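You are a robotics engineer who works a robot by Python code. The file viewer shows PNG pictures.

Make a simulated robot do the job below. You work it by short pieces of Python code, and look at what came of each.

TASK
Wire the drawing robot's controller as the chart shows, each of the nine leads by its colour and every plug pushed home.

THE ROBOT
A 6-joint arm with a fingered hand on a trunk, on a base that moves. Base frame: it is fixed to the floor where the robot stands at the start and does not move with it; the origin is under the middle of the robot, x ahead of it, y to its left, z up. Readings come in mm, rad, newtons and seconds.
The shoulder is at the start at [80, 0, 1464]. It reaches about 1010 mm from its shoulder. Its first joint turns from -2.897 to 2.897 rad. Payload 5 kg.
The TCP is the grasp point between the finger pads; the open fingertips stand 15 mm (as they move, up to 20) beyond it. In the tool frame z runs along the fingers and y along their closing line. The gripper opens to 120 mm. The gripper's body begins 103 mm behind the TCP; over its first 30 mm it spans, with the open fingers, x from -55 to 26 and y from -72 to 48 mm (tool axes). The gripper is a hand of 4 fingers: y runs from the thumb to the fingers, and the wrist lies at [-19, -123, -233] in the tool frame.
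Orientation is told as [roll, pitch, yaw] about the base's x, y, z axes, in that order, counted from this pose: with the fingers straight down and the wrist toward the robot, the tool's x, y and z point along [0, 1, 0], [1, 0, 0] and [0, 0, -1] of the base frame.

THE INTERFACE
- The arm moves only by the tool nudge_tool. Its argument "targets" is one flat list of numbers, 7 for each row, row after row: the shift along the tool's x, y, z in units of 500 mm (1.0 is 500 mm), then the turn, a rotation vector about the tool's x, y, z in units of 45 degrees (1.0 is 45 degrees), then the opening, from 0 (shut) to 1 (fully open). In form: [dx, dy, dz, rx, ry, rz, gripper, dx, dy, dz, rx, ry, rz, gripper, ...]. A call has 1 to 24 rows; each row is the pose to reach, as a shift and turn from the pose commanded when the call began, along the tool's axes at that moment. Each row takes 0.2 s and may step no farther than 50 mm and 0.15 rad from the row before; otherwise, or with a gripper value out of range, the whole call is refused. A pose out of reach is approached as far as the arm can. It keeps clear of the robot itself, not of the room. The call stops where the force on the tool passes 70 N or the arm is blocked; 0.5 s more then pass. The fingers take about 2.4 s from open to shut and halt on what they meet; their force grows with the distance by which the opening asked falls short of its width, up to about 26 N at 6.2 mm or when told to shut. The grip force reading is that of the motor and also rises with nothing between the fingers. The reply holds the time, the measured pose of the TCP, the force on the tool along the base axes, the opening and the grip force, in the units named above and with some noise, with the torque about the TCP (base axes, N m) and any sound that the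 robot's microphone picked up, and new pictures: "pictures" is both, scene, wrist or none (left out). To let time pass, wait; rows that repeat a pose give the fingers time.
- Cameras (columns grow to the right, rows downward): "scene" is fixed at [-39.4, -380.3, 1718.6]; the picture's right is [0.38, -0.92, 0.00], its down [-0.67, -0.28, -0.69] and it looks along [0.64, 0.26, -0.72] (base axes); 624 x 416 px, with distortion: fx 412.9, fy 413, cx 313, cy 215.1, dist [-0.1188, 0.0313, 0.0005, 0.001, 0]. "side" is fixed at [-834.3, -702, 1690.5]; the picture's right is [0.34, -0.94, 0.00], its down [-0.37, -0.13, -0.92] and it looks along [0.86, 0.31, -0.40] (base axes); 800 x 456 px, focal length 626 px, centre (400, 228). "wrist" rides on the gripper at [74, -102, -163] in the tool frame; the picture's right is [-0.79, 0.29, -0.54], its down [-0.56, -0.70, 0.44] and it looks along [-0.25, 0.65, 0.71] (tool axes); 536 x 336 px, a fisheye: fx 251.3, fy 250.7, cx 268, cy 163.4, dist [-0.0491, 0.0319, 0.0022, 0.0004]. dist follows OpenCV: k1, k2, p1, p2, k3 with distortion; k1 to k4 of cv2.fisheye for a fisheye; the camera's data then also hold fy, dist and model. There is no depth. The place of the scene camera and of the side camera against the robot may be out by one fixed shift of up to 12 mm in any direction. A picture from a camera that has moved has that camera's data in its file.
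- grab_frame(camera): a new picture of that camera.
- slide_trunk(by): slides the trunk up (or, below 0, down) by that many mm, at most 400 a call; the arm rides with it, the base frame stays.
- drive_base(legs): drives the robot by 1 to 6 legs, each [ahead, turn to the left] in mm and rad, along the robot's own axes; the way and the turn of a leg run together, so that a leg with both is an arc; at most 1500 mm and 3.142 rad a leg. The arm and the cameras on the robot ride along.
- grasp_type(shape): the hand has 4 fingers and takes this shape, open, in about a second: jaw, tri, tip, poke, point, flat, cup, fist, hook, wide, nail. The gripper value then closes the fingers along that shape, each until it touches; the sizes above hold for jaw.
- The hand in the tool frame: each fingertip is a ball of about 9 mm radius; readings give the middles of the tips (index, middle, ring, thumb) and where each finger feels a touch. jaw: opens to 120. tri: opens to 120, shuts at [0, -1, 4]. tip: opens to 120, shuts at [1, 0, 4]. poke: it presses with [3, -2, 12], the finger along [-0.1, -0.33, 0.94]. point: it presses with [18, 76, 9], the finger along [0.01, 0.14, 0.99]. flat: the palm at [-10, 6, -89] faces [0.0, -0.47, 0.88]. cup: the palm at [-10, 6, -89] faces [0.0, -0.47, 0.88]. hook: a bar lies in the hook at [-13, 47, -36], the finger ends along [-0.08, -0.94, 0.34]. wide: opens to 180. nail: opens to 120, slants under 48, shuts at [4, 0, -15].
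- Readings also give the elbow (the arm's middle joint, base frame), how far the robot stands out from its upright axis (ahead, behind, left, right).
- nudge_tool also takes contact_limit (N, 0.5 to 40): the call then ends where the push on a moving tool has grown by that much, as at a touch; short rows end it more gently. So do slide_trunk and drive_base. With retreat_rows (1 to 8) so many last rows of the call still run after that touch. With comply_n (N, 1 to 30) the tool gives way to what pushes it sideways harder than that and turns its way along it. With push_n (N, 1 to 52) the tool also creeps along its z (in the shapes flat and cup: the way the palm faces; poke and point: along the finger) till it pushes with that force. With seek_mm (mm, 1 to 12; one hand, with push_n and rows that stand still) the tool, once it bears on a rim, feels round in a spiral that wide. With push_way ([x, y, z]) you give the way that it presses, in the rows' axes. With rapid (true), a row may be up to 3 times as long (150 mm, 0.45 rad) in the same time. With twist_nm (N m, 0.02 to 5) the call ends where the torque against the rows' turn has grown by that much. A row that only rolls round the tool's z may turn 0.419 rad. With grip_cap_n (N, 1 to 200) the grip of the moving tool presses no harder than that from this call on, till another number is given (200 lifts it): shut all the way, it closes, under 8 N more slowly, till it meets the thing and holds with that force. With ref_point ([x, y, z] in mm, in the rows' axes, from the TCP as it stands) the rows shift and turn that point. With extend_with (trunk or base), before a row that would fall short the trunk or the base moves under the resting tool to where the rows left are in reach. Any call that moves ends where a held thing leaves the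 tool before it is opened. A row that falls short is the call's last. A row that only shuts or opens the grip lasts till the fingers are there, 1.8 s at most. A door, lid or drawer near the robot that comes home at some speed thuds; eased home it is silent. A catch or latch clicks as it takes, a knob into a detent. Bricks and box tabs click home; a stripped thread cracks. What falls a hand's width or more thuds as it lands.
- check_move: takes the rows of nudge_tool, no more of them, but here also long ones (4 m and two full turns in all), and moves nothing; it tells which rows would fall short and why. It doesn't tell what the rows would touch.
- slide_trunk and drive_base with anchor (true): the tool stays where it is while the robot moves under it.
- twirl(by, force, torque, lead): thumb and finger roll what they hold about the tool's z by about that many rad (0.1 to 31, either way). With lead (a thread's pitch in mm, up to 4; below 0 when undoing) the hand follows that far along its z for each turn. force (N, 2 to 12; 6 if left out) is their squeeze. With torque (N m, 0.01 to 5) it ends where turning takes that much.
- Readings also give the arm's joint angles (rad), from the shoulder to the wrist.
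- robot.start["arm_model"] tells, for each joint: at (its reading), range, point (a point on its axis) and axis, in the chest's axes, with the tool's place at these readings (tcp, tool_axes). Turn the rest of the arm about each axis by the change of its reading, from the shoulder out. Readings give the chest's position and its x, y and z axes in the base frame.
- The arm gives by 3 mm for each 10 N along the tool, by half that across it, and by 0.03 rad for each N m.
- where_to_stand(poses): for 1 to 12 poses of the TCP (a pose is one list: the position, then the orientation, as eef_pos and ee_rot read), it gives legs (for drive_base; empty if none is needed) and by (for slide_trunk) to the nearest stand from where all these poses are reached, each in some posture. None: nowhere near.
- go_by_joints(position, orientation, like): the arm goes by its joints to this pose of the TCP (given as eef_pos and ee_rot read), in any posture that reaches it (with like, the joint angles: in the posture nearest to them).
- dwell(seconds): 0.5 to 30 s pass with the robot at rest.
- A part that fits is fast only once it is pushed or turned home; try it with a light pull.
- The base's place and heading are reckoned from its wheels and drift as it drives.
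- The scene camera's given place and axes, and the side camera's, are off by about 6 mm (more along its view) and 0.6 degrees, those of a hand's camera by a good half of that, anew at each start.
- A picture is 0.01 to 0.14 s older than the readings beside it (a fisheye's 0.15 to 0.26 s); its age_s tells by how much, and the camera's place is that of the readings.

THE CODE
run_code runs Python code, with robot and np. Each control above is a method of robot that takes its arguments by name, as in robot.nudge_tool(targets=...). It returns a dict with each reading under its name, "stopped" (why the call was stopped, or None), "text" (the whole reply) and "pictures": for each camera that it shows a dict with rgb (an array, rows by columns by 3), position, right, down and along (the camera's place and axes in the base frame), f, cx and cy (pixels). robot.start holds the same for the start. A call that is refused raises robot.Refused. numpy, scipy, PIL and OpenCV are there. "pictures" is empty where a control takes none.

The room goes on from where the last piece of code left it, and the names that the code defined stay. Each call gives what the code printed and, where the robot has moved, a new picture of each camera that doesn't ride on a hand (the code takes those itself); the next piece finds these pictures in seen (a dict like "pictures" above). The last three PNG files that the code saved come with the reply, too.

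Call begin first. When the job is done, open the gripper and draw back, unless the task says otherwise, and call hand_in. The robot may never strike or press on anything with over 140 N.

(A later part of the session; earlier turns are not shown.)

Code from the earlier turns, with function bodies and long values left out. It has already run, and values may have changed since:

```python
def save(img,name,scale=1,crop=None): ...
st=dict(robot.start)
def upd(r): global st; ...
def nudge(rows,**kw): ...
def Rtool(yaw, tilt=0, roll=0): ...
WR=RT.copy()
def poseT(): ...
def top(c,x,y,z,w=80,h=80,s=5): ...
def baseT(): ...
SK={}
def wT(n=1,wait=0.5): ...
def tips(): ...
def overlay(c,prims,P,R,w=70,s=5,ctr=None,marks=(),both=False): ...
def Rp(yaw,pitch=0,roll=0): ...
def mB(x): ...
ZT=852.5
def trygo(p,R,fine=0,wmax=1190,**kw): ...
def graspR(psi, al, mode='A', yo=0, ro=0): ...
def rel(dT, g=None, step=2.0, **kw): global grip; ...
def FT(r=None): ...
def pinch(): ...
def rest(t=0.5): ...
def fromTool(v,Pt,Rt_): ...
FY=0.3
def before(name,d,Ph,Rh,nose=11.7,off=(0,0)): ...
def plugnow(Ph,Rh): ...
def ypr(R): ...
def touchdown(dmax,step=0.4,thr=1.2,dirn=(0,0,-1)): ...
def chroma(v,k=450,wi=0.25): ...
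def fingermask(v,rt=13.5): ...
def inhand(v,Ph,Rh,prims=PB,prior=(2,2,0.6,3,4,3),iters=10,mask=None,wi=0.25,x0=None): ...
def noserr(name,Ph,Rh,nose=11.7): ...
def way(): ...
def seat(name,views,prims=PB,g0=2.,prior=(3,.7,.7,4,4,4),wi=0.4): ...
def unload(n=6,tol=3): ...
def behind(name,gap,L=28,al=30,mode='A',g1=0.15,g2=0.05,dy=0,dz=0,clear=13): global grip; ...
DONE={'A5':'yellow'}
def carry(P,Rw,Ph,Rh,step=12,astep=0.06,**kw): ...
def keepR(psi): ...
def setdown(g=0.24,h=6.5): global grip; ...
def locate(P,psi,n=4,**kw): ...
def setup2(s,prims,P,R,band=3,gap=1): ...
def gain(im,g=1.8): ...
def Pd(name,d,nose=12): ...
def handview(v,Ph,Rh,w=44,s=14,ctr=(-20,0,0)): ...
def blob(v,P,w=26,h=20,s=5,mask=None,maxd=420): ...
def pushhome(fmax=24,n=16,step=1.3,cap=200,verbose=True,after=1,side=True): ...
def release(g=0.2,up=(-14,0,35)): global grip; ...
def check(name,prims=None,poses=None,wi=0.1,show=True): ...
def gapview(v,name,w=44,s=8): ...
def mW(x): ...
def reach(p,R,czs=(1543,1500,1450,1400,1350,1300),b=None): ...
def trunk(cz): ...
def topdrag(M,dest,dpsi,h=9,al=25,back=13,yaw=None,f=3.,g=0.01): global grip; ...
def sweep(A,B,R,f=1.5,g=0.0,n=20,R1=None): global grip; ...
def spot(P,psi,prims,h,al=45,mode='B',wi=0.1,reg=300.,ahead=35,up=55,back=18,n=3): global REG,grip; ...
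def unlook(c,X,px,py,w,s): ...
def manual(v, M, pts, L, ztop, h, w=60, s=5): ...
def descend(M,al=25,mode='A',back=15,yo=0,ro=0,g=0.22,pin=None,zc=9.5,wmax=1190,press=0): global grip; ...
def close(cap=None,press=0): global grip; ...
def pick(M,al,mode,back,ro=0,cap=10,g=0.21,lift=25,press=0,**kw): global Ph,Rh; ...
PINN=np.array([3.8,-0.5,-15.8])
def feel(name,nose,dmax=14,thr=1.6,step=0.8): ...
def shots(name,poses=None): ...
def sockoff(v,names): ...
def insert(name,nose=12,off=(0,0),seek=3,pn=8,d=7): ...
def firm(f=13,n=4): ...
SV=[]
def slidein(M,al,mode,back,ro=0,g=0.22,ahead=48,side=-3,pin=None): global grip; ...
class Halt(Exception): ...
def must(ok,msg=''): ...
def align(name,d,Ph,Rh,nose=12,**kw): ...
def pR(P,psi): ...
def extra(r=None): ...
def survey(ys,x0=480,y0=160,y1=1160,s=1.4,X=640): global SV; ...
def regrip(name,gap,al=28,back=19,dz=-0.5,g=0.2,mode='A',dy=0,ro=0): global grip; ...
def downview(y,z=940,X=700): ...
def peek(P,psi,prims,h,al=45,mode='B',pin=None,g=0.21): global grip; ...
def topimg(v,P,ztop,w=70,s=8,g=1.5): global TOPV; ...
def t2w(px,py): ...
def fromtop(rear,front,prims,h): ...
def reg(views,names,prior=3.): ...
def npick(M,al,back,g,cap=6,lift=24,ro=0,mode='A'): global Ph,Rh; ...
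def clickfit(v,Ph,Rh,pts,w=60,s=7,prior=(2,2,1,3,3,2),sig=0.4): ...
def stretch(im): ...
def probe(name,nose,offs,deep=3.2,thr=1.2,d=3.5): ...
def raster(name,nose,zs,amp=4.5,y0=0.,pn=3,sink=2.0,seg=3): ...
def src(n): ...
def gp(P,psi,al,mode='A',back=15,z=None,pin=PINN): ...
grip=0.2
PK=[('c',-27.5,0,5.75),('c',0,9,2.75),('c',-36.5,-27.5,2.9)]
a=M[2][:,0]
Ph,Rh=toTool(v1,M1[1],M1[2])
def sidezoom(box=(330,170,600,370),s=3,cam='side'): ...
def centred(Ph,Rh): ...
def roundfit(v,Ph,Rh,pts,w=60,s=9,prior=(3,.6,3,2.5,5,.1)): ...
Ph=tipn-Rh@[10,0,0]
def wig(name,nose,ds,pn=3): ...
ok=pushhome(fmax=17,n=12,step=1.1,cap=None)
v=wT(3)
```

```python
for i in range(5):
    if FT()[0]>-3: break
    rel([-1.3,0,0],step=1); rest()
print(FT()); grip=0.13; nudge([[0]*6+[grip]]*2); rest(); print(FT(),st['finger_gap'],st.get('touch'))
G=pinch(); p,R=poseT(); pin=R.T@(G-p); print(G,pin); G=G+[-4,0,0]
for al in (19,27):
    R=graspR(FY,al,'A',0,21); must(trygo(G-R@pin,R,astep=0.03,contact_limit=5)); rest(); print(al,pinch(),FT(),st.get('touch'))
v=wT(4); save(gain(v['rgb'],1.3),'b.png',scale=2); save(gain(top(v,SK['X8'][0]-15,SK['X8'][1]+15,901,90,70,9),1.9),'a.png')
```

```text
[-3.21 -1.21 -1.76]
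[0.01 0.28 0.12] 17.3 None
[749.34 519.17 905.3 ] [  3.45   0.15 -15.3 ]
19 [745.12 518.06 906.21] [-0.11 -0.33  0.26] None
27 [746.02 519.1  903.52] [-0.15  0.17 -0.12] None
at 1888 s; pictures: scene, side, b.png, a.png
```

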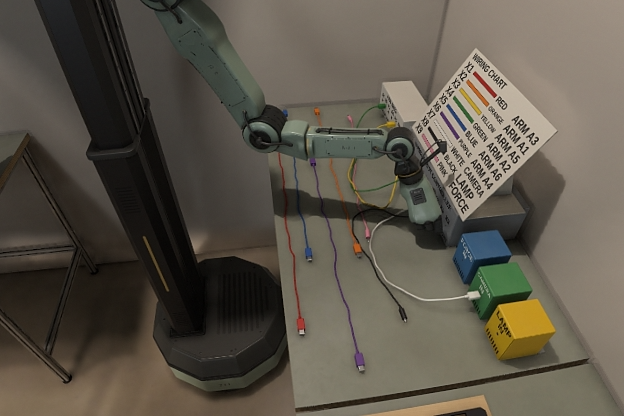

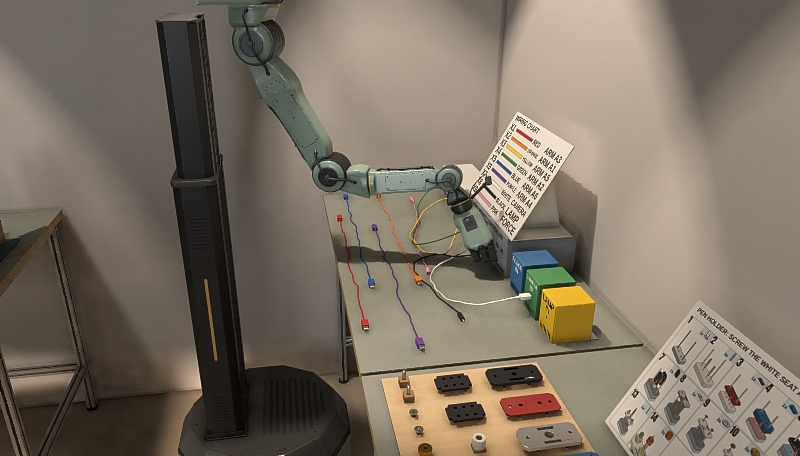

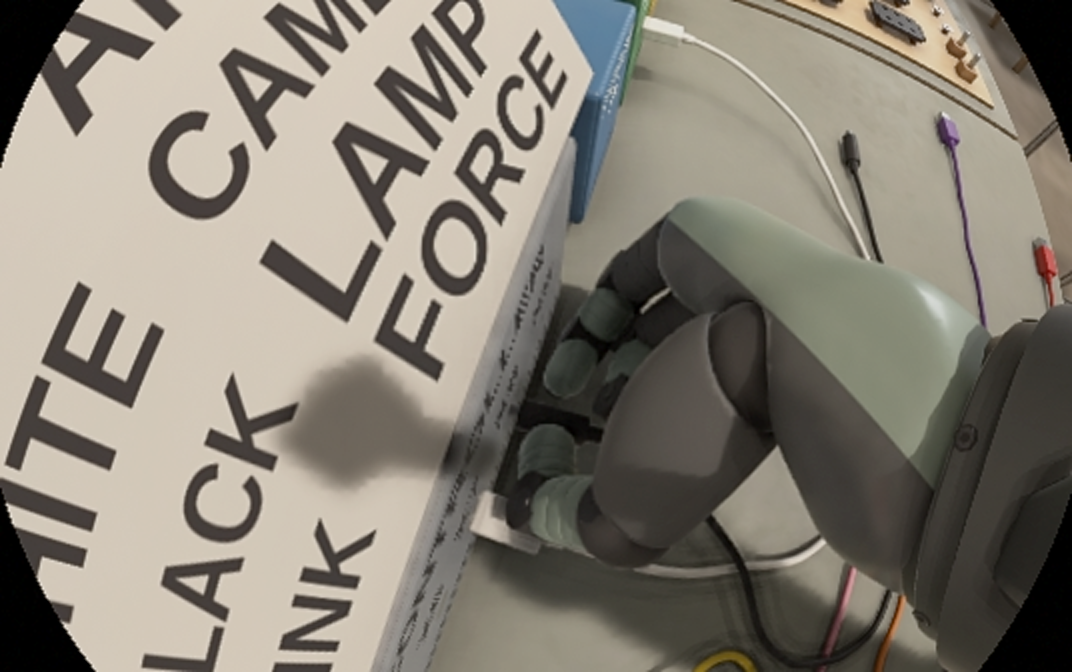

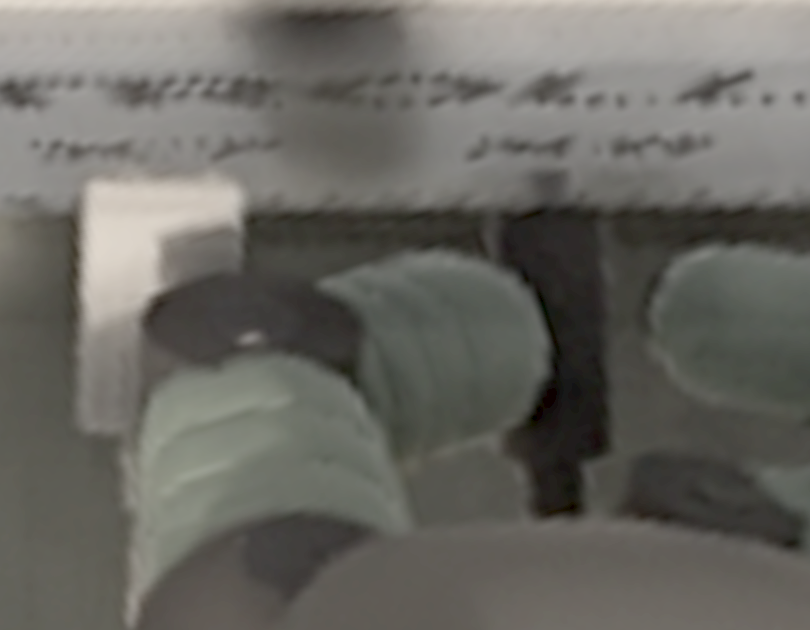

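```python
def null(n=4,thr=0.7):
    for i in range(n):
        F=FT()
        if np.abs(F[1:]).max()<thr: break
        rel([0,*np.clip(F[1:]*0.3,-1,1)],step=1); rest()
    return FT()
G=np.array([SK['X8'][0]-3-17,522.6,900.0])
for i in range(2):
    rel(G-pinch(),step=1.5,contact_limit=4); rest(); print(pinch(),FT(),st.get('touch'))
grip=0.; nudge([[0]*6+[0.]]*4,grip_cap_n=10); rest(); print(st['finger_gap'],st['gripper_force'],st.get('touch'),tips()[[0,3]],FT()); print(null())
v=wT(3); save(gain(top(v,SK['X8'][0]-15,SK['X8'][1]+15,901,90,70,9),1.9),'a.png')
```

```text
[742.92 523.01 901.42] [ 0.1  -0.25 -0.1 ] None
[743.87 521.87 898.42] [-0.01  0.06 -0.37] None
8.2 10.1 [[3.3, 6.3, -15.3], None, None, [3.4, -7.6, -15.7]] [[  4.5  11.9 -14.1]
 [  3.5 -13.4 -17.1]] [-0.06  0.99 -0.01]
[-0.13  0.49  0.14]
at 1895 s; pictures: scene, side, a.png
```

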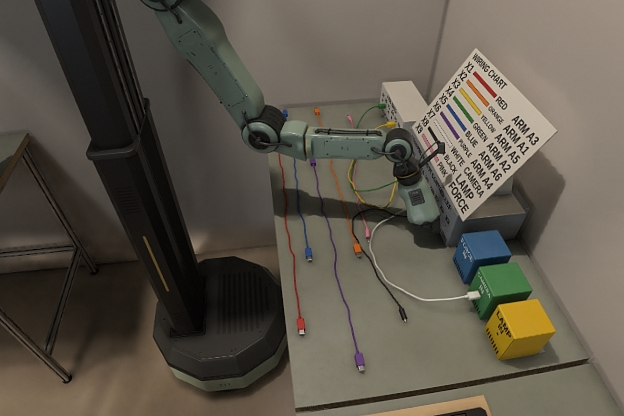

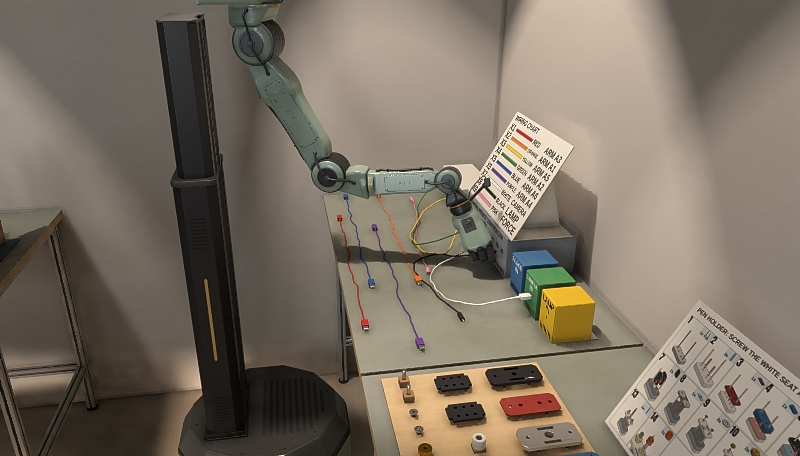

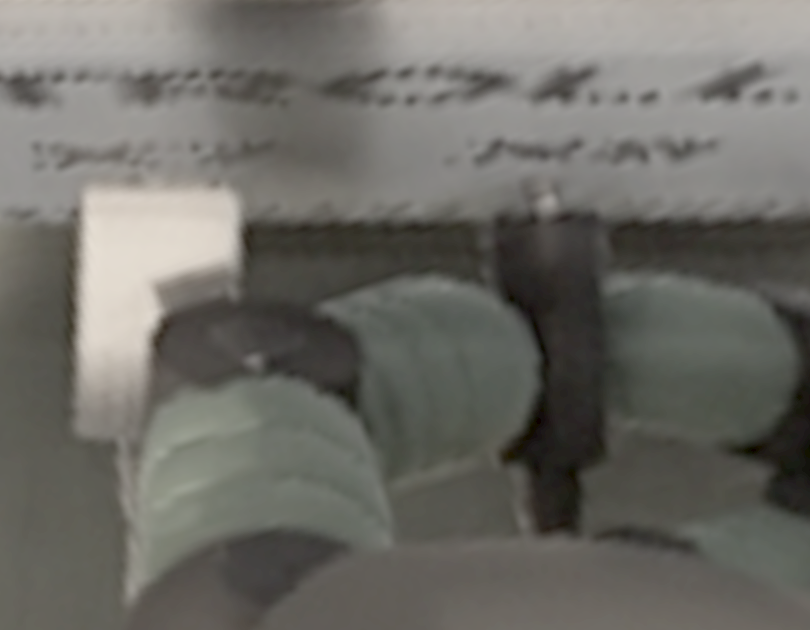

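```python
ok=pushhome(fmax=24,n=14,step=1.2,cap=200); print(ok,pinch(),np.array(st['torque'])@WR,st.get('touch'))
v=wT(3); save(gain(top(v,SK['X8'][0]-15,SK['X8'][1]+15,901,90,70,9),1.9),'a.png')
```

```text
[ 0.14  0.04 -0.2 ] [-2.72 -1.85 -0.2 ] 6.5 25.9 []
[ 0.81 -0.01  0.2 ] [-6.43 -1.14  0.32] 6.4 25.9 []
[ 2.69  0.63 -0.6 ] [-8.88 -1.15  0.  ] 6.8 25.8 []
[ 2.91  0.62 -0.7 ] [-11.86  -0.45   0.13] 7.0 26.5 []
[ 3.08  0.52 -0.8 ] [-13.25   0.16   0.13] 7.0 25.8 []
[ 2.36 -0.92 -1.5 ] [-14.99   0.69   0.08] 7.1 26.1 []
[ 6.26 -0.18 -0.6 ] [-11.1    0.3   -0.07] 7.0 25.8 ['heard: snap']
[ 6.03  1.   -0.6 ] [-13.71   0.61   0.13] 7.0 26.1 []
True [748.85 524.22 900.16] [-0.05 -0.2  -0.12] [[5.7, 5.0, -15.2], None, None, [3.2, -8.0, -16.0]]
at 1905 s; pictures: scene, side, a.png
```

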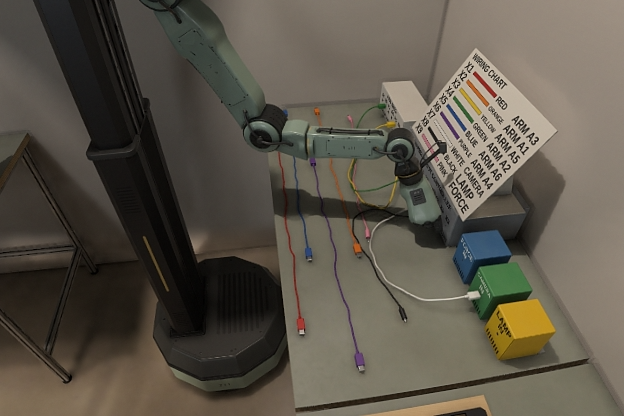

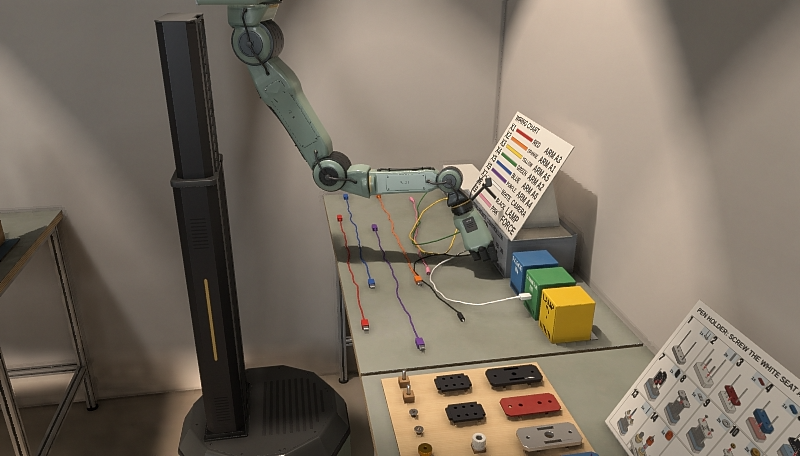

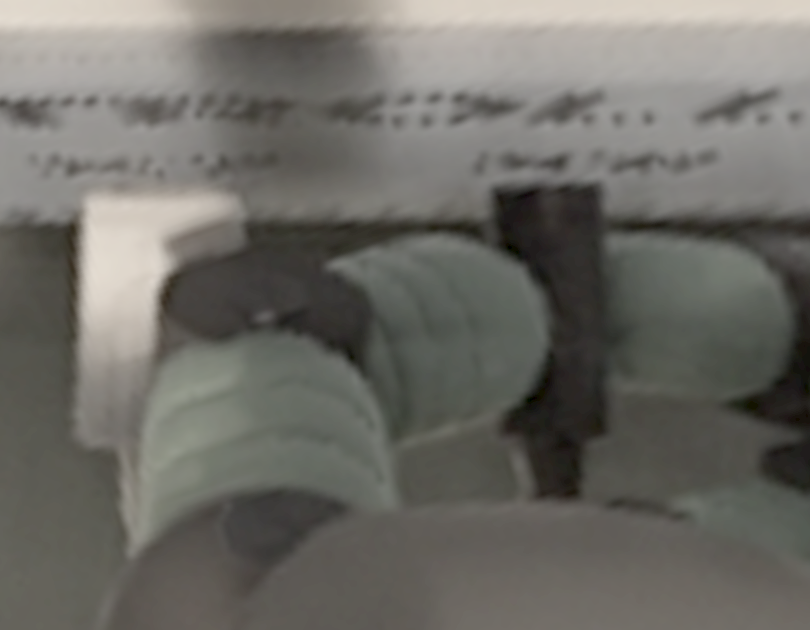

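```python
firm(18); release(g=0.13,up=(-22,-10,35)); DONE['X8']='black'
rel([-30,0,40],step=8)
v=wT(4); save(gain(top(v,SK['X8'][0]-15,SK['X8'][1]+15,901,90,70,9),1.9),'a.png')
must(trygo([600,500,1020.],Rtool(-40,0,10)))
r=upd(robot.drive_base(legs=[[125,0]])); print(r['stopped'],baseT(),poseT()[0])
im=survey([480,330,200],x0=420,y0=90,y1=760,s=1.9,X=640); save(gain(im,1.4),'b.png')
d=reg(SV,['X5','X6','X9','FORCE','LAMP'])
```

```text
firm [-18.04   1.82   1.4 ] []
release at [-12.78   0.86   1.22]
None (np.float64(163.4488379134301), np.float64(738.7524127776161), np.float64(-0.059498032144858826)) [ 721.97  500.17 1022.5 ]
reg ['X5', 'X6', 'X9', 'X5', 'X6', 'X9', 'FORCE', 'X9', 'FORCE', 'LAMP'] [ 0.79  0.87 -0.03] sd [0.17 0.12 0.31] res 0.7840385513513866
at 1931 s; pictures: scene, side, a.png, b.png
```

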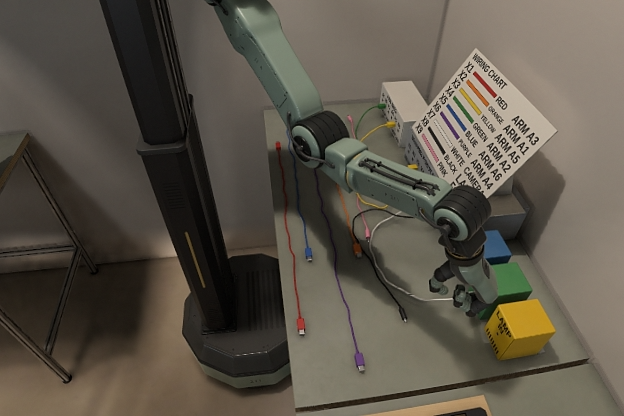

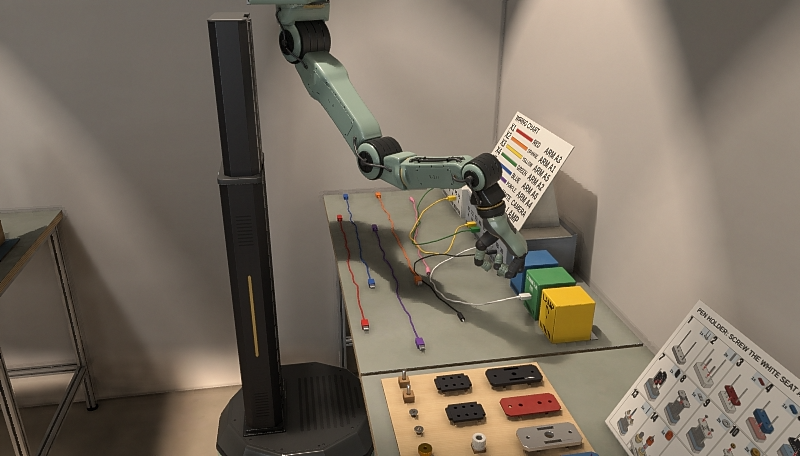

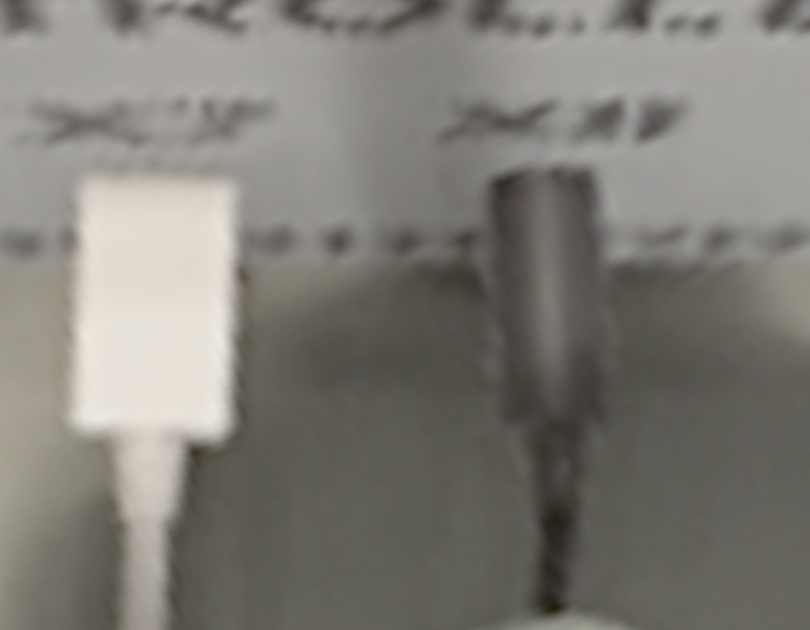

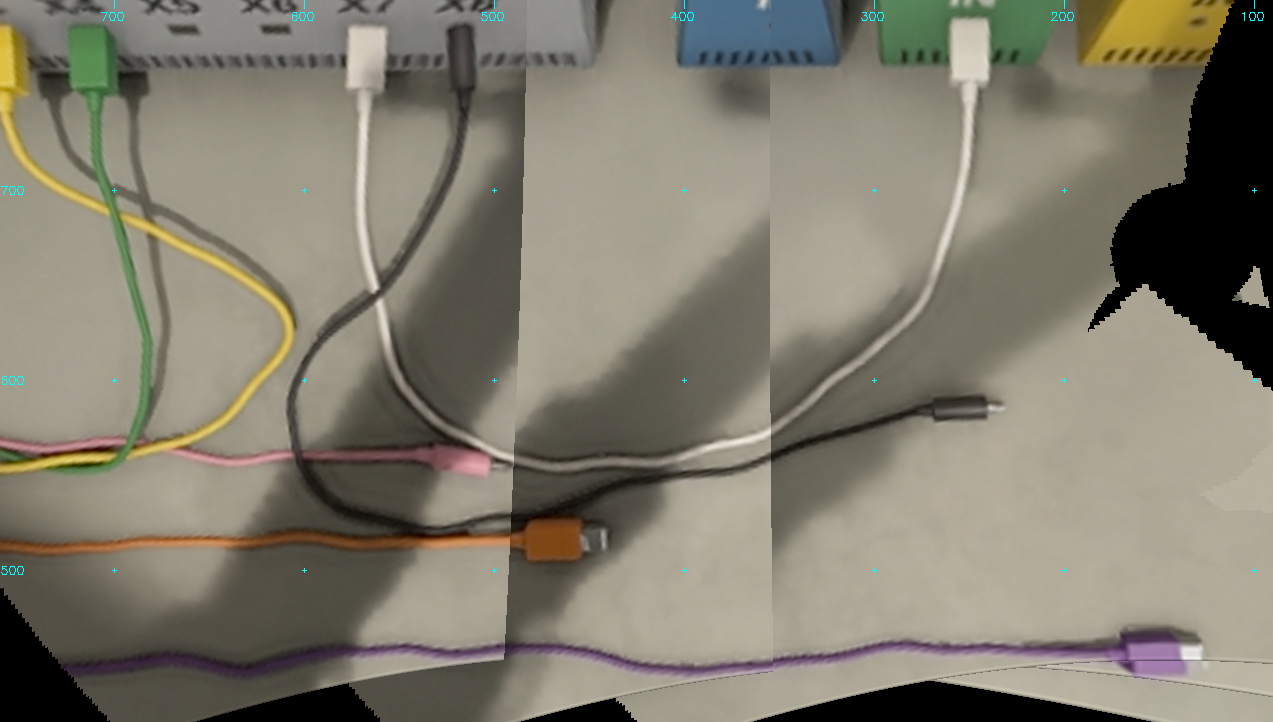

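```python
for k in SK: SK[k]=SK[k]+np.array([0.6,0.6,0])
for al in (1,6,12):
    print(al,reach(*gp((586,241),-88,al),czs=(1500,1450,1420,1390,1350)),reach(*gp((766,148),0,al,z=900),czs=(1500,1450,1420,1390,1350)))
must(trygo([620,240,1000.],Rtool(-60,0,10))); trunk(1420)
must(trygo([600,260,960.],graspR(-45,4,'A')))
v=peek((586,241),-88,None,5.5,al=4,mode='A',pin=PINN,g=0.17)
a=topimg(v,(586,250),5.75,w=70,s=8); save(a,'a.png'); save(gain(v['rgb'],1.3),'b.png',scale=2)
```

```text
1 ['  --  ', '0.26/328', '0.15/310', '0.04/304', '  --  '] ['  --  ', '  --  ', '0.52/326', '0.67/321', '0.77/319']
6 ['  --  ', '0.26/311', '0.14/302', '0.05/298', '  --  '] ['  --  ', '0.48/316', '0.66/308', '0.78/305', '0.79/305']
12 ['  --  ', '0.26/301', '0.16/294', '0.07/290', '  --  '] ['  --  ', '0.63/295', '0.77/291', '0.88/289', '0.83/290']
trunk 1421.0 None [ 620.05  240.52 1002.1 ]
SKIP [583.56 296.64 873.97] (array([ 0.72,  0.63,  0.  ,  1.03, -0.54, -2.01,  2.25]), np.float64(20.8), 0.0, np.float64(0.09)) [ 447.94  561.84 1113.89] [ 705.24  336.62 1105.35]
Traceback (most recent call last):
  File "code148", line 6, in <module>
    v=peek((586,241),-88,None,5.5,al=4,mode='A',pin=PINN,g=0.17)
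  File "code93", line 7, in peek
    must(trygo(G+[0,0,32]-a*38-R@pin,R) if mode=='A' else trygo(G+[0,0,55]+a*25-R@pin,R))
    ~~~~^^^^^^^^^^^^^^^^^^^^^^^^^^^^^^^^^^^^^^^^^^^^^^^^^^^^^^^^^^^^^^^^^^^^^^^^^^^^^^^^^
  File "code84", line 5, in must
    if not ok: raise Halt('move failed '+msg+' '+str(st['stopped']))
               ^^^^^^^^^^^^^^^^^^^^^^^^^^^^^^^^^^^^^^^^^^^^^^^^^^^^^
Halt: move failed  None
at 1937 s; pictures: scene, side
```

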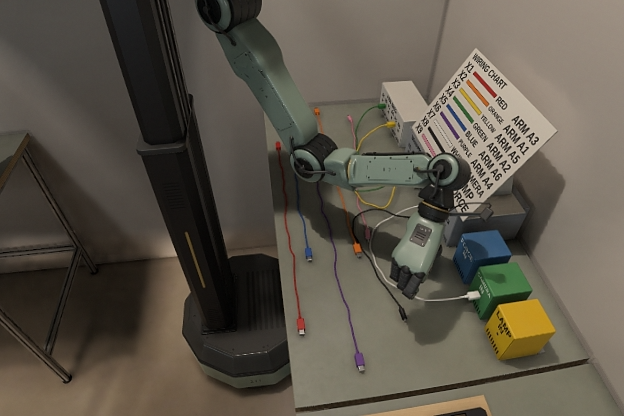

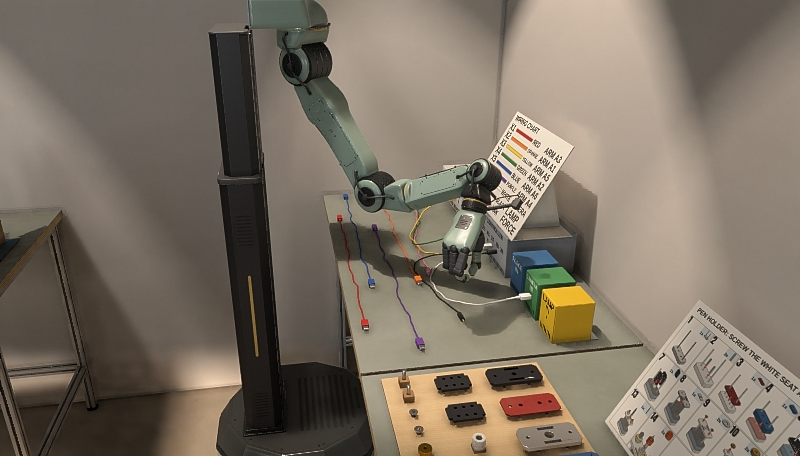

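```python
trunk(1458)
grip=0.17; R=graspR(-88,5,'A'); must(trygo(np.array([586,285,ZT+36])-R@PINN,R)); v=wT(4); print(st['joint_angles'] if 'joint_angles' in st else st.get('joint angles'))
a=topimg(v,(586,250),5.75,w=70,s=8); save(a,'a.png'); save(gain(v['rgb'],1.3),'b.png',scale=2)
```

```text
trunk 1454.3 None [600.01 260.34 959.2 ]
[0.728, 0.658, 0.0, 0.874, -0.52, -1.936, 2.323]
at 1941 s; pictures: scene, side, a.png, b.png
```

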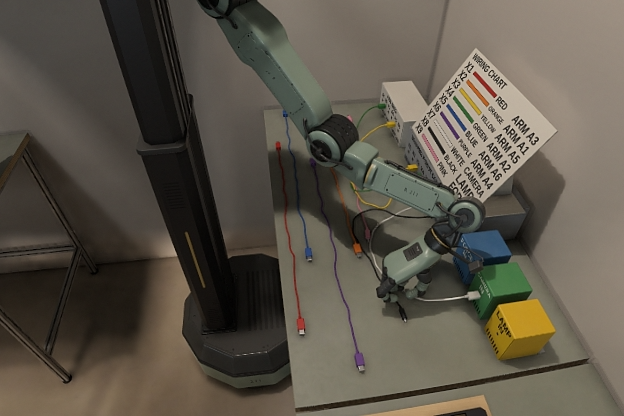

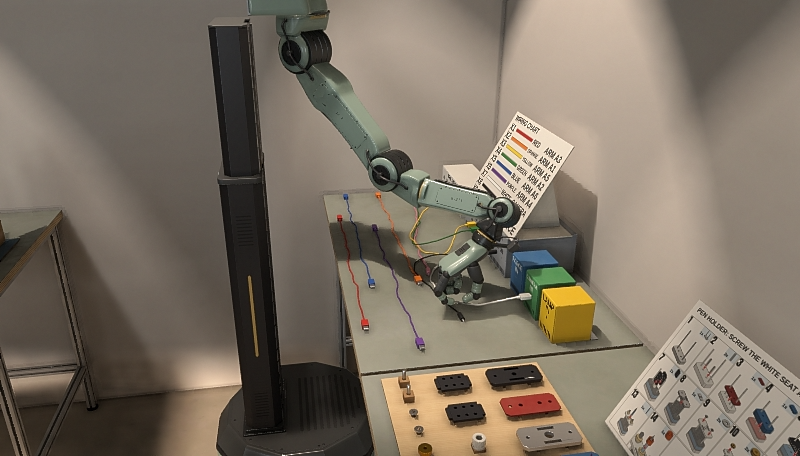

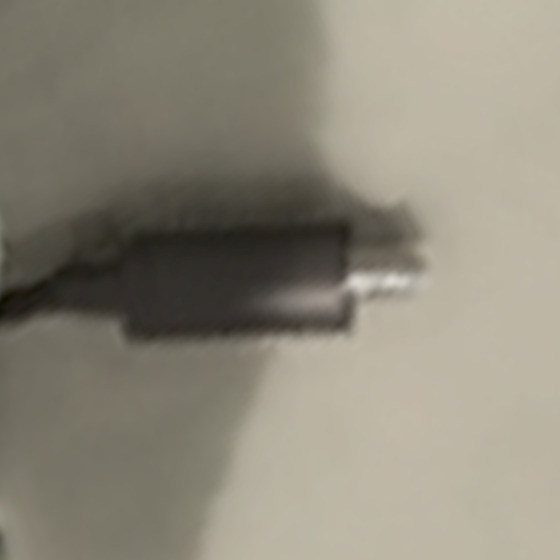

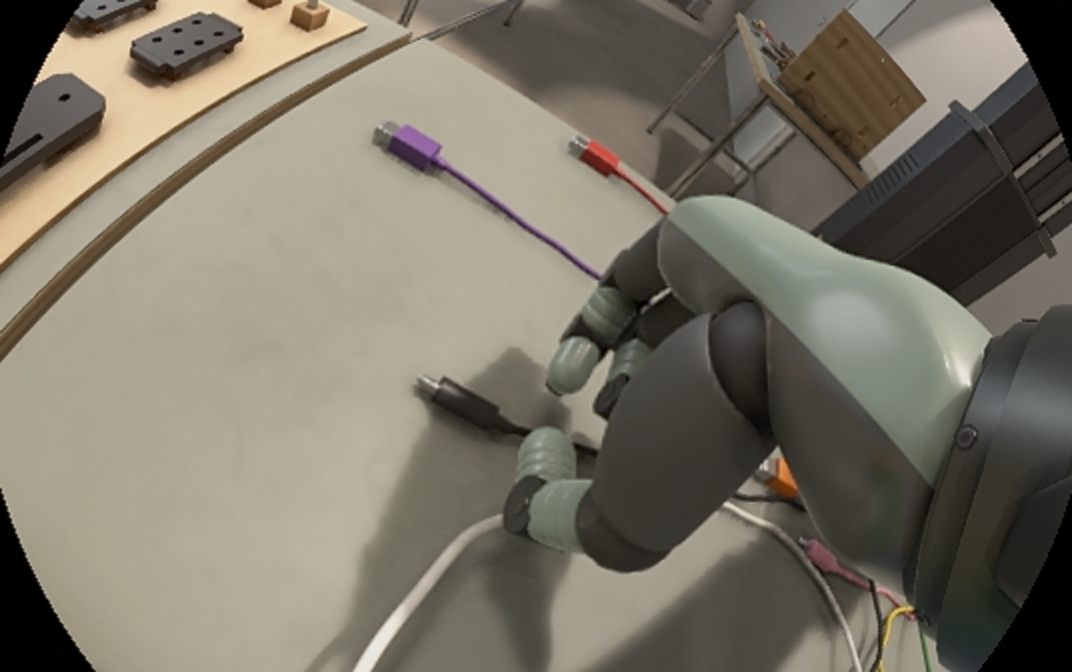

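```python
PK=[('c',-27.5,0,5.75),('c',0,9.7,2.75),('c',-36.5,-27.5,2.9)]
M=fromtop((126,287),(350,277),PK,5.75)
v2,im=npick(M,4,16,0.18,cap=6,ro=1); centred(Ph,Rh); save(im,'a.png'); save(gain(overlay(v2,PK,*fromTool(v2,Ph,Rh),w=60,s=9,both=True),1.9),'b.png')
```

```text
len 28.027887897592283 P [586.3  241.45] -87.44384992142173
down [-0.54 -0.54  0.93] [(843.8, 0.93), (844.8, 2.61)] [-0.47  0.38  2.67] tip z 7.351005286465806 9.516387910708318
gripped 6.7 6.0 [-0.45  0.81  3.33] [[4.4, 6.1, -11.7], None, None, [3.3, -8.1, -13.9]] []
lifted 5.6 6.3 [[4.3, 4.0, -12.7], None, None, [2.7, -8.1, -12.6]]
axis at pinch (tool) [  3.49   0.01 -13.75] mid [  3.5   -2.2  -13.95] back 14.746542091654911
at 1962 s; pictures: scene, side, a.png, b.png
```

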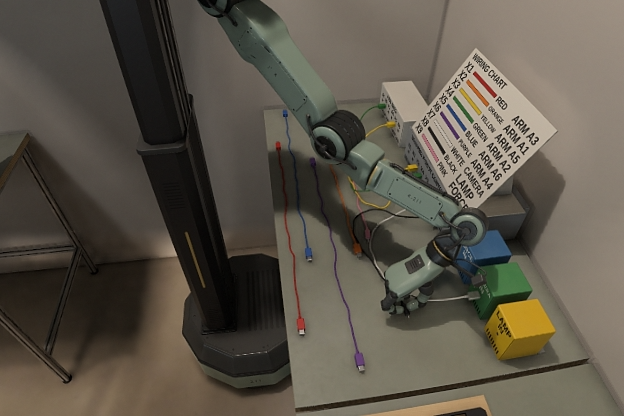

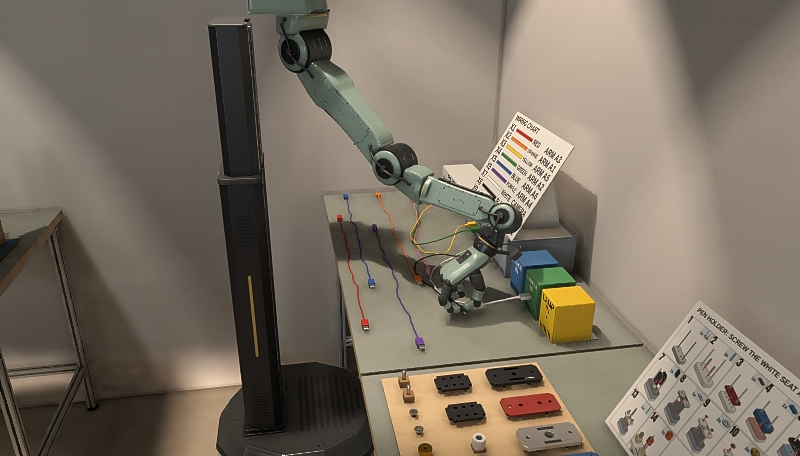

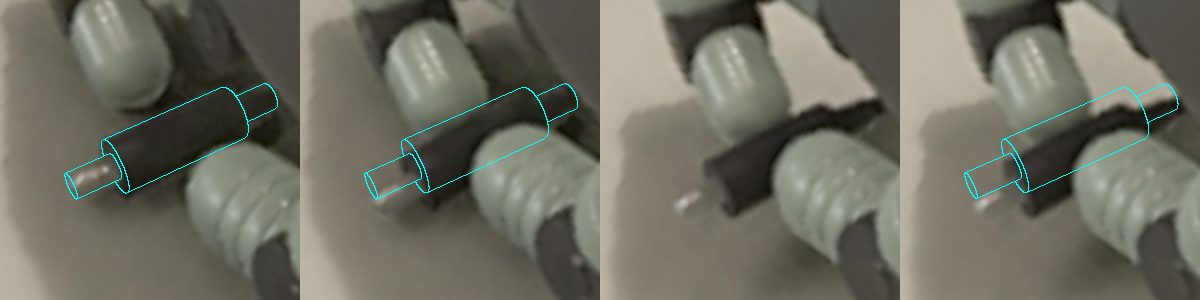

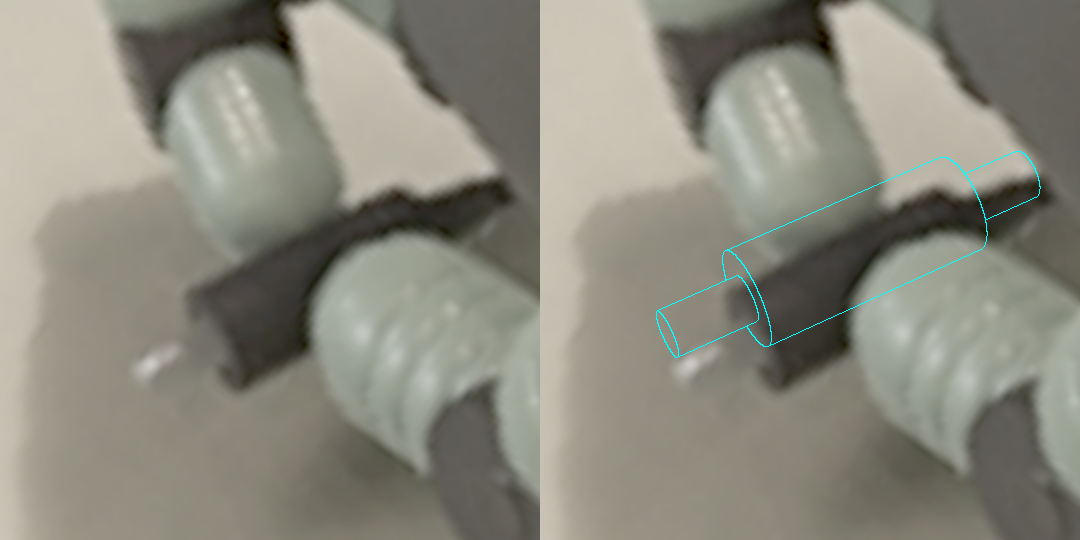

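```python
Ph,Rh=centred(Ph,Rh); ims=[]
must(carry([590,225,ZT+50],Rp(-70),Ph,Rh,contact_limit=6))
must(carry([610,190,ZT+115],Rp(-45),Ph,Rh,contact_limit=6)); print(FT(),st['finger_gap']); ims.append(sidezoom((380,200,610,370),2))
must(carry([650,150,ZT+135],Rp(-25),Ph,Rh,contact_limit=6)); print(FT(),st['finger_gap']); ims.append(sidezoom((380,200,610,370),2))
trunk(1400)
must(carry([700,140,ZT+110],Rp(-5),Ph,Rh,contact_limit=6)); print(FT(),st['finger_gap']); ims.append(sidezoom((380,200,610,370),2))
must(carry(Pd('LAMP',35,10),Rp(FY),Ph,Rh,contact_limit=6)); print(FT(),st['finger_gap']); ims.append(sidezoom((380,200,610,370),2))
save(np.vstack([np.hstack(ims[:2]),np.hstack(ims[2:])]),'a.png')
v=wT(4); save(gain(v['rgb'],1.3),'b.png',scale=2); save(gain(overlay(v,PK,*fromTool(v,Ph,Rh),w=60,s=9,both=True),1.9),'c.png')
```

```text
axis at pinch (tool) [  3.49   0.01 -13.75] mid [  3.5   -2.2  -13.95] back 14.746542091654911
[-0.57  0.22  0.3 ] 5.6
[-0.48 -0.42 -0.6 ] 5.6
trunk 1400.7 None [630.54 156.79 975.5 ]
[-0.5  -0.06  0.5 ] 5.7
[-0.12  0.19 -0.5 ] 6.4
at 1978 s; pictures: scene, side, a.png, b.png, c.png
```

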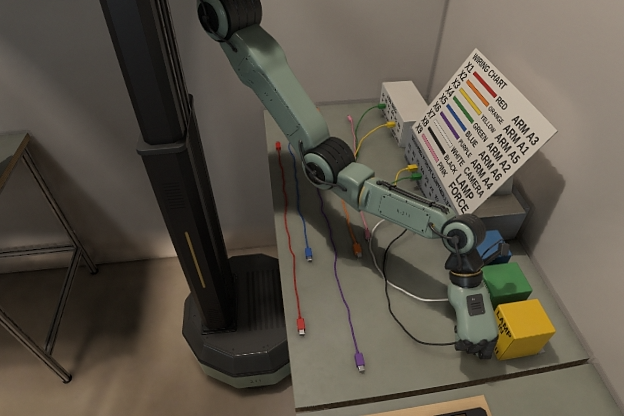

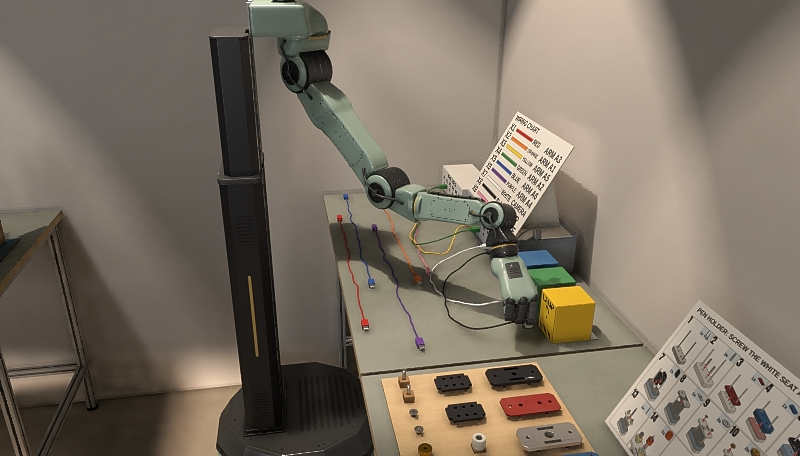

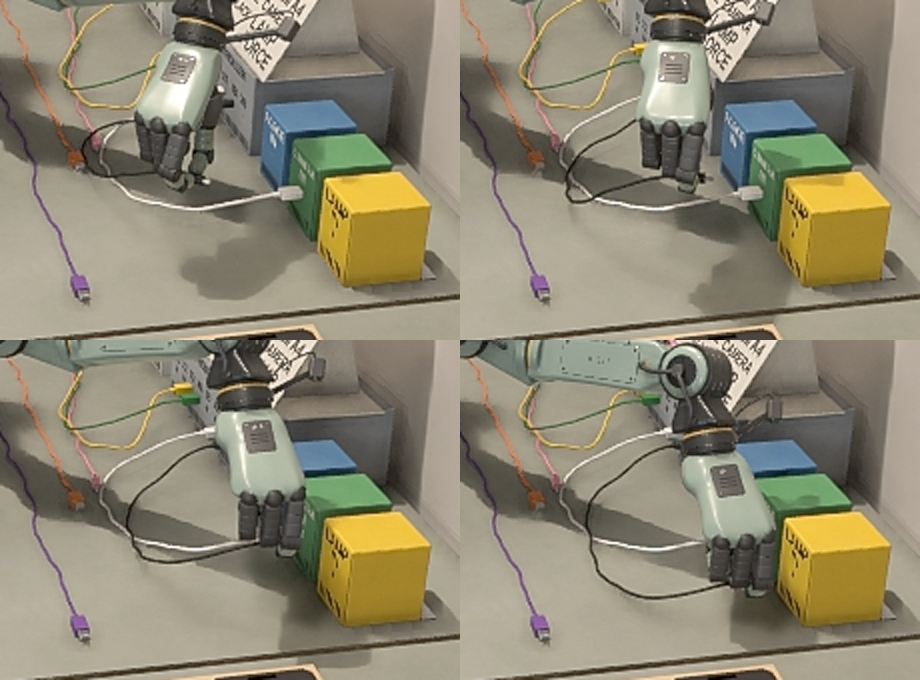

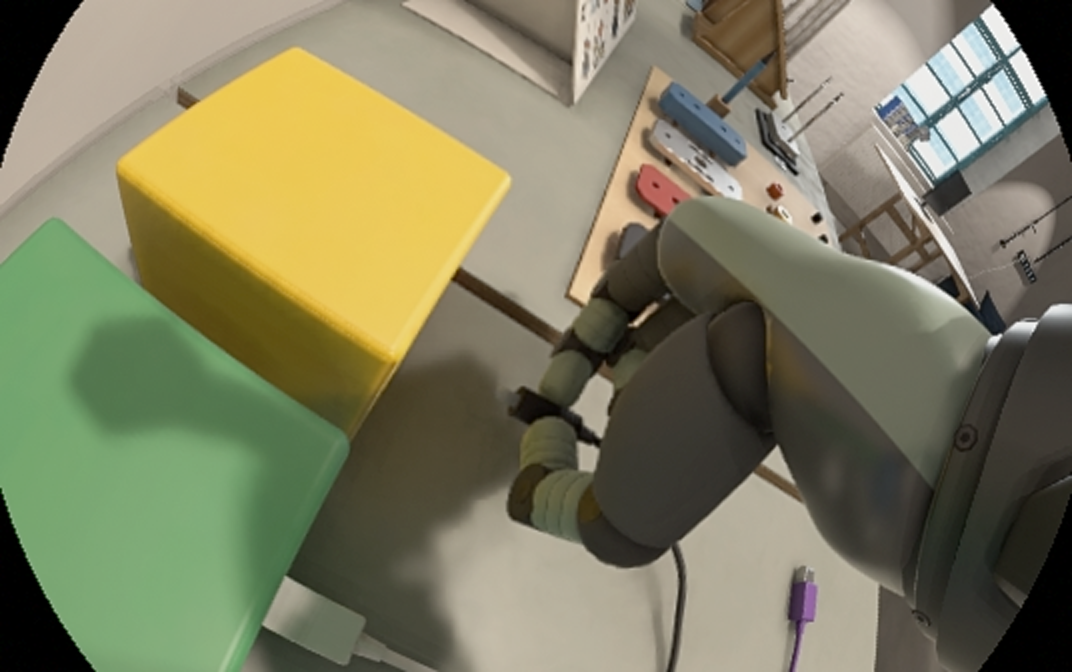

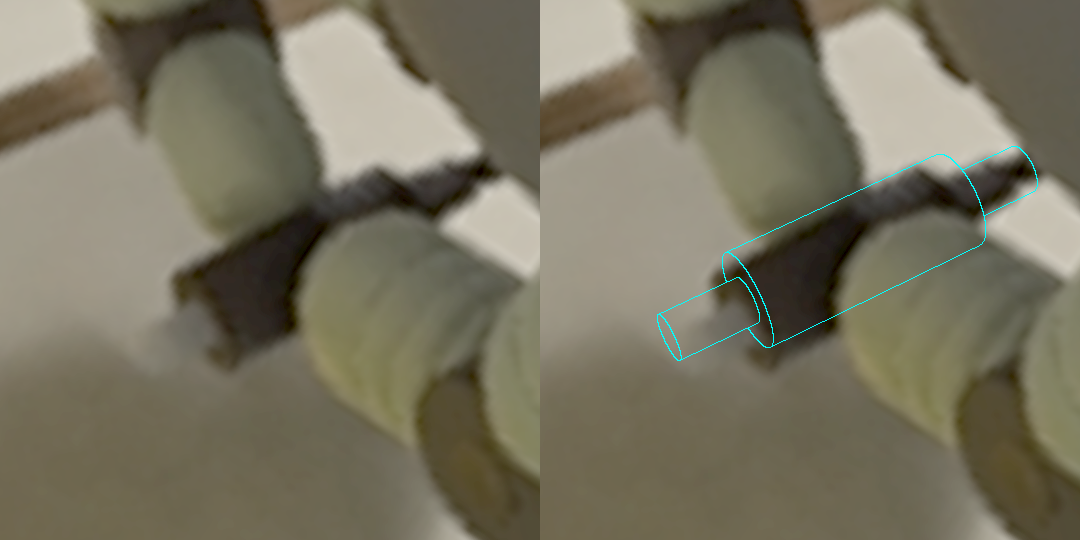

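```python
Ph2,Rh2=roundfit(v,Ph,Rh,[(9.3,(135,356)),(0,(203,320)),(-27.5,(408,216))]); centred(Ph2,Rh2); print(ypr(fromTool(v,Ph2,Rh2)[1]))
Ph,Rh=Ph2,Rh2
must(carry(Pd('LAMP',20,10),Rp(FY),Ph,Rh,contact_limit=5)); v=wT(4); a=gain(overlay(v,PK,*fromTool(v,Ph,Rh),w=60,s=9,both=True,marks=[SK['LAMP']]),1.9); save(a,'a.png')
print('aligned',align('LAMP',5,Ph,Rh,10,off=(0,0),n=3,tol=0.5))
r=rel([14,0,0],step=0.7,contact_limit=2); rest(); print('touch',bool(r['stopped']),noserr('LAMP',Ph,Rh,10),FT(),np.array(st['torque'])@WR,st.get('touch'))
```

```text
axis at pinch (tool) [  3.58  -2.2  -13.75] mid [  3.62  -2.58 -14.47] back 14.655577534867888
roundfit [ 0.76 -0.02 -2.47  2.12  0.99  0.  ] 0.2747346969609623
axis at pinch (tool) [  3.47  -2.44 -11.25] mid [  3.62  -2.58 -14.47] back 15.362756489583008
[2.47 0.65 0.01]
aligned [-5.82  0.58 -0.48]
touch True [ 1.19 -1.71 -0.88] [-1.4   0.2  -0.16] [-0.   -0.02  0.  ] [[3.6, 3.7, -12.9], None, None, [4.2, -8.1, -13.4]]
at 1988 s; pictures: scene, side, a.png
```

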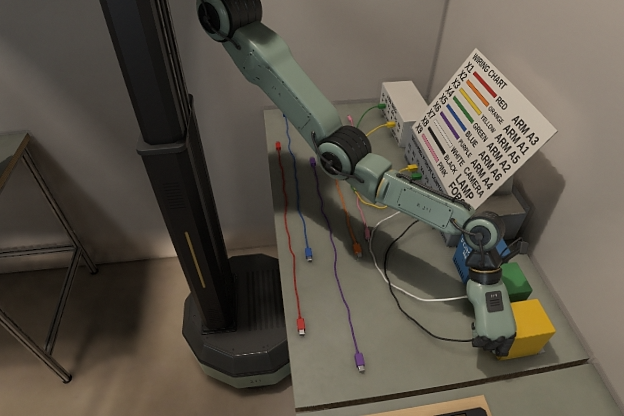

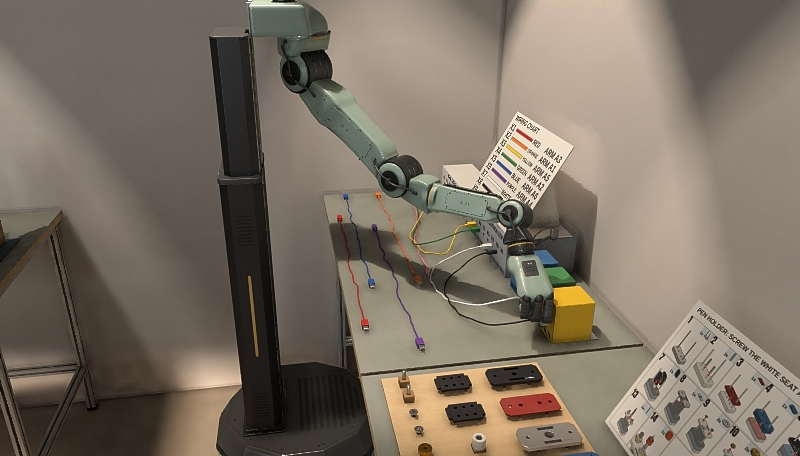

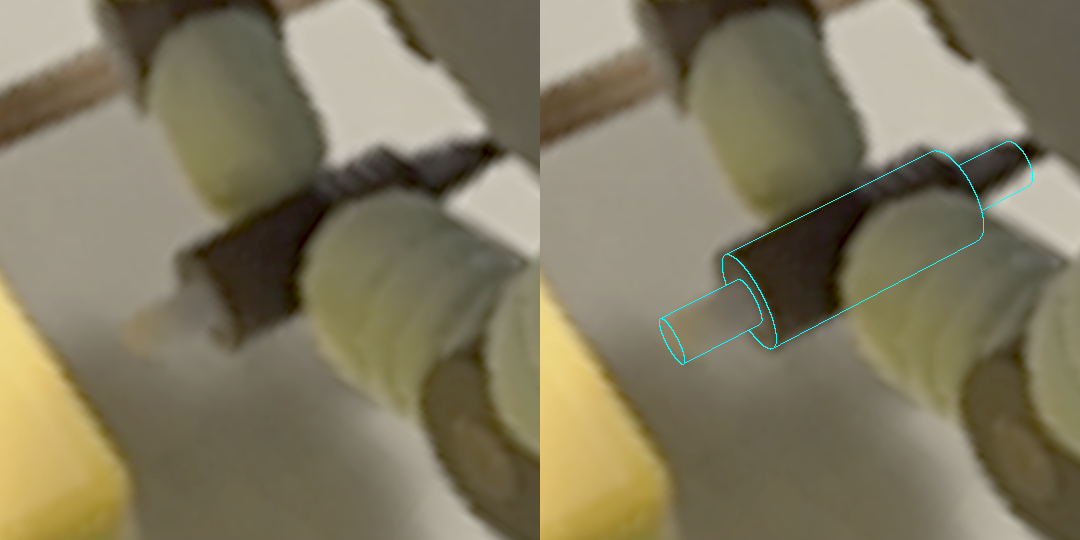

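```python
def spiral(name,nose,ctr,pts,pn=2.5,sink=2.0,x0=None):
    rest(); xs=[noserr(name,Ph,Rh,nose)[0]] if x0 is None else [x0]
    for q in pts:
        e=noserr(name,Ph,Rh,nose); d=np.array([0,*np.clip(np.array(ctr)+q-e[1:],-2.5,2.5)]); dt=poseT()[1].T@d; n=4
        r=nudge([list(dt*min(j,n)/n/500)+[0,0,0,grip] for j in range(1,n+2)],push_n=pn,push_way=way())
        e=noserr(name,Ph,Rh,nose); xs.append(e[0]); print('(%.1f %.1f %.1f|%.1f %.1f %.1f)'%(*e,*FT()),end=' ')
        if e[0]>np.median(xs[:-1])+sink: print('SINK'); return True
    return False
def ring(r,n,a0=0): return [np.array([r*np.cos(a),r*np.sin(a)]) for a in a0+np.arange(n)*2*np.pi/n]
ok=spiral('LAMP',10,(-0.7,-1.2),[np.zeros(2)]+ring(1.5,6)+ring(3,10),pn=2.5); rest(); print(ok,noserr('LAMP',Ph,Rh,10),FT(),st['finger_gap'],st.get('touch'))
```

```text
(1.6 -0.4 0.1|-1.7 -0.1 -0.5) (2.5 2.0 -2.1|-2.9 0.3 -0.2) (2.1 0.1 -1.0|-2.7 0.8 -0.9) (2.3 -1.7 0.8|-3.4 0.9 -0.7) (4.8 -2.1 -0.8|-4.0 1.2 0.5) SINK
True [ 4.85 -2.11 -0.7 ] [-2.8   1.55  0.01] 5.8 [[2.8, 3.8, -11.3], None, None, [4.4, -7.9, -14.1]]
at 1995 s; pictures: scene, side
```

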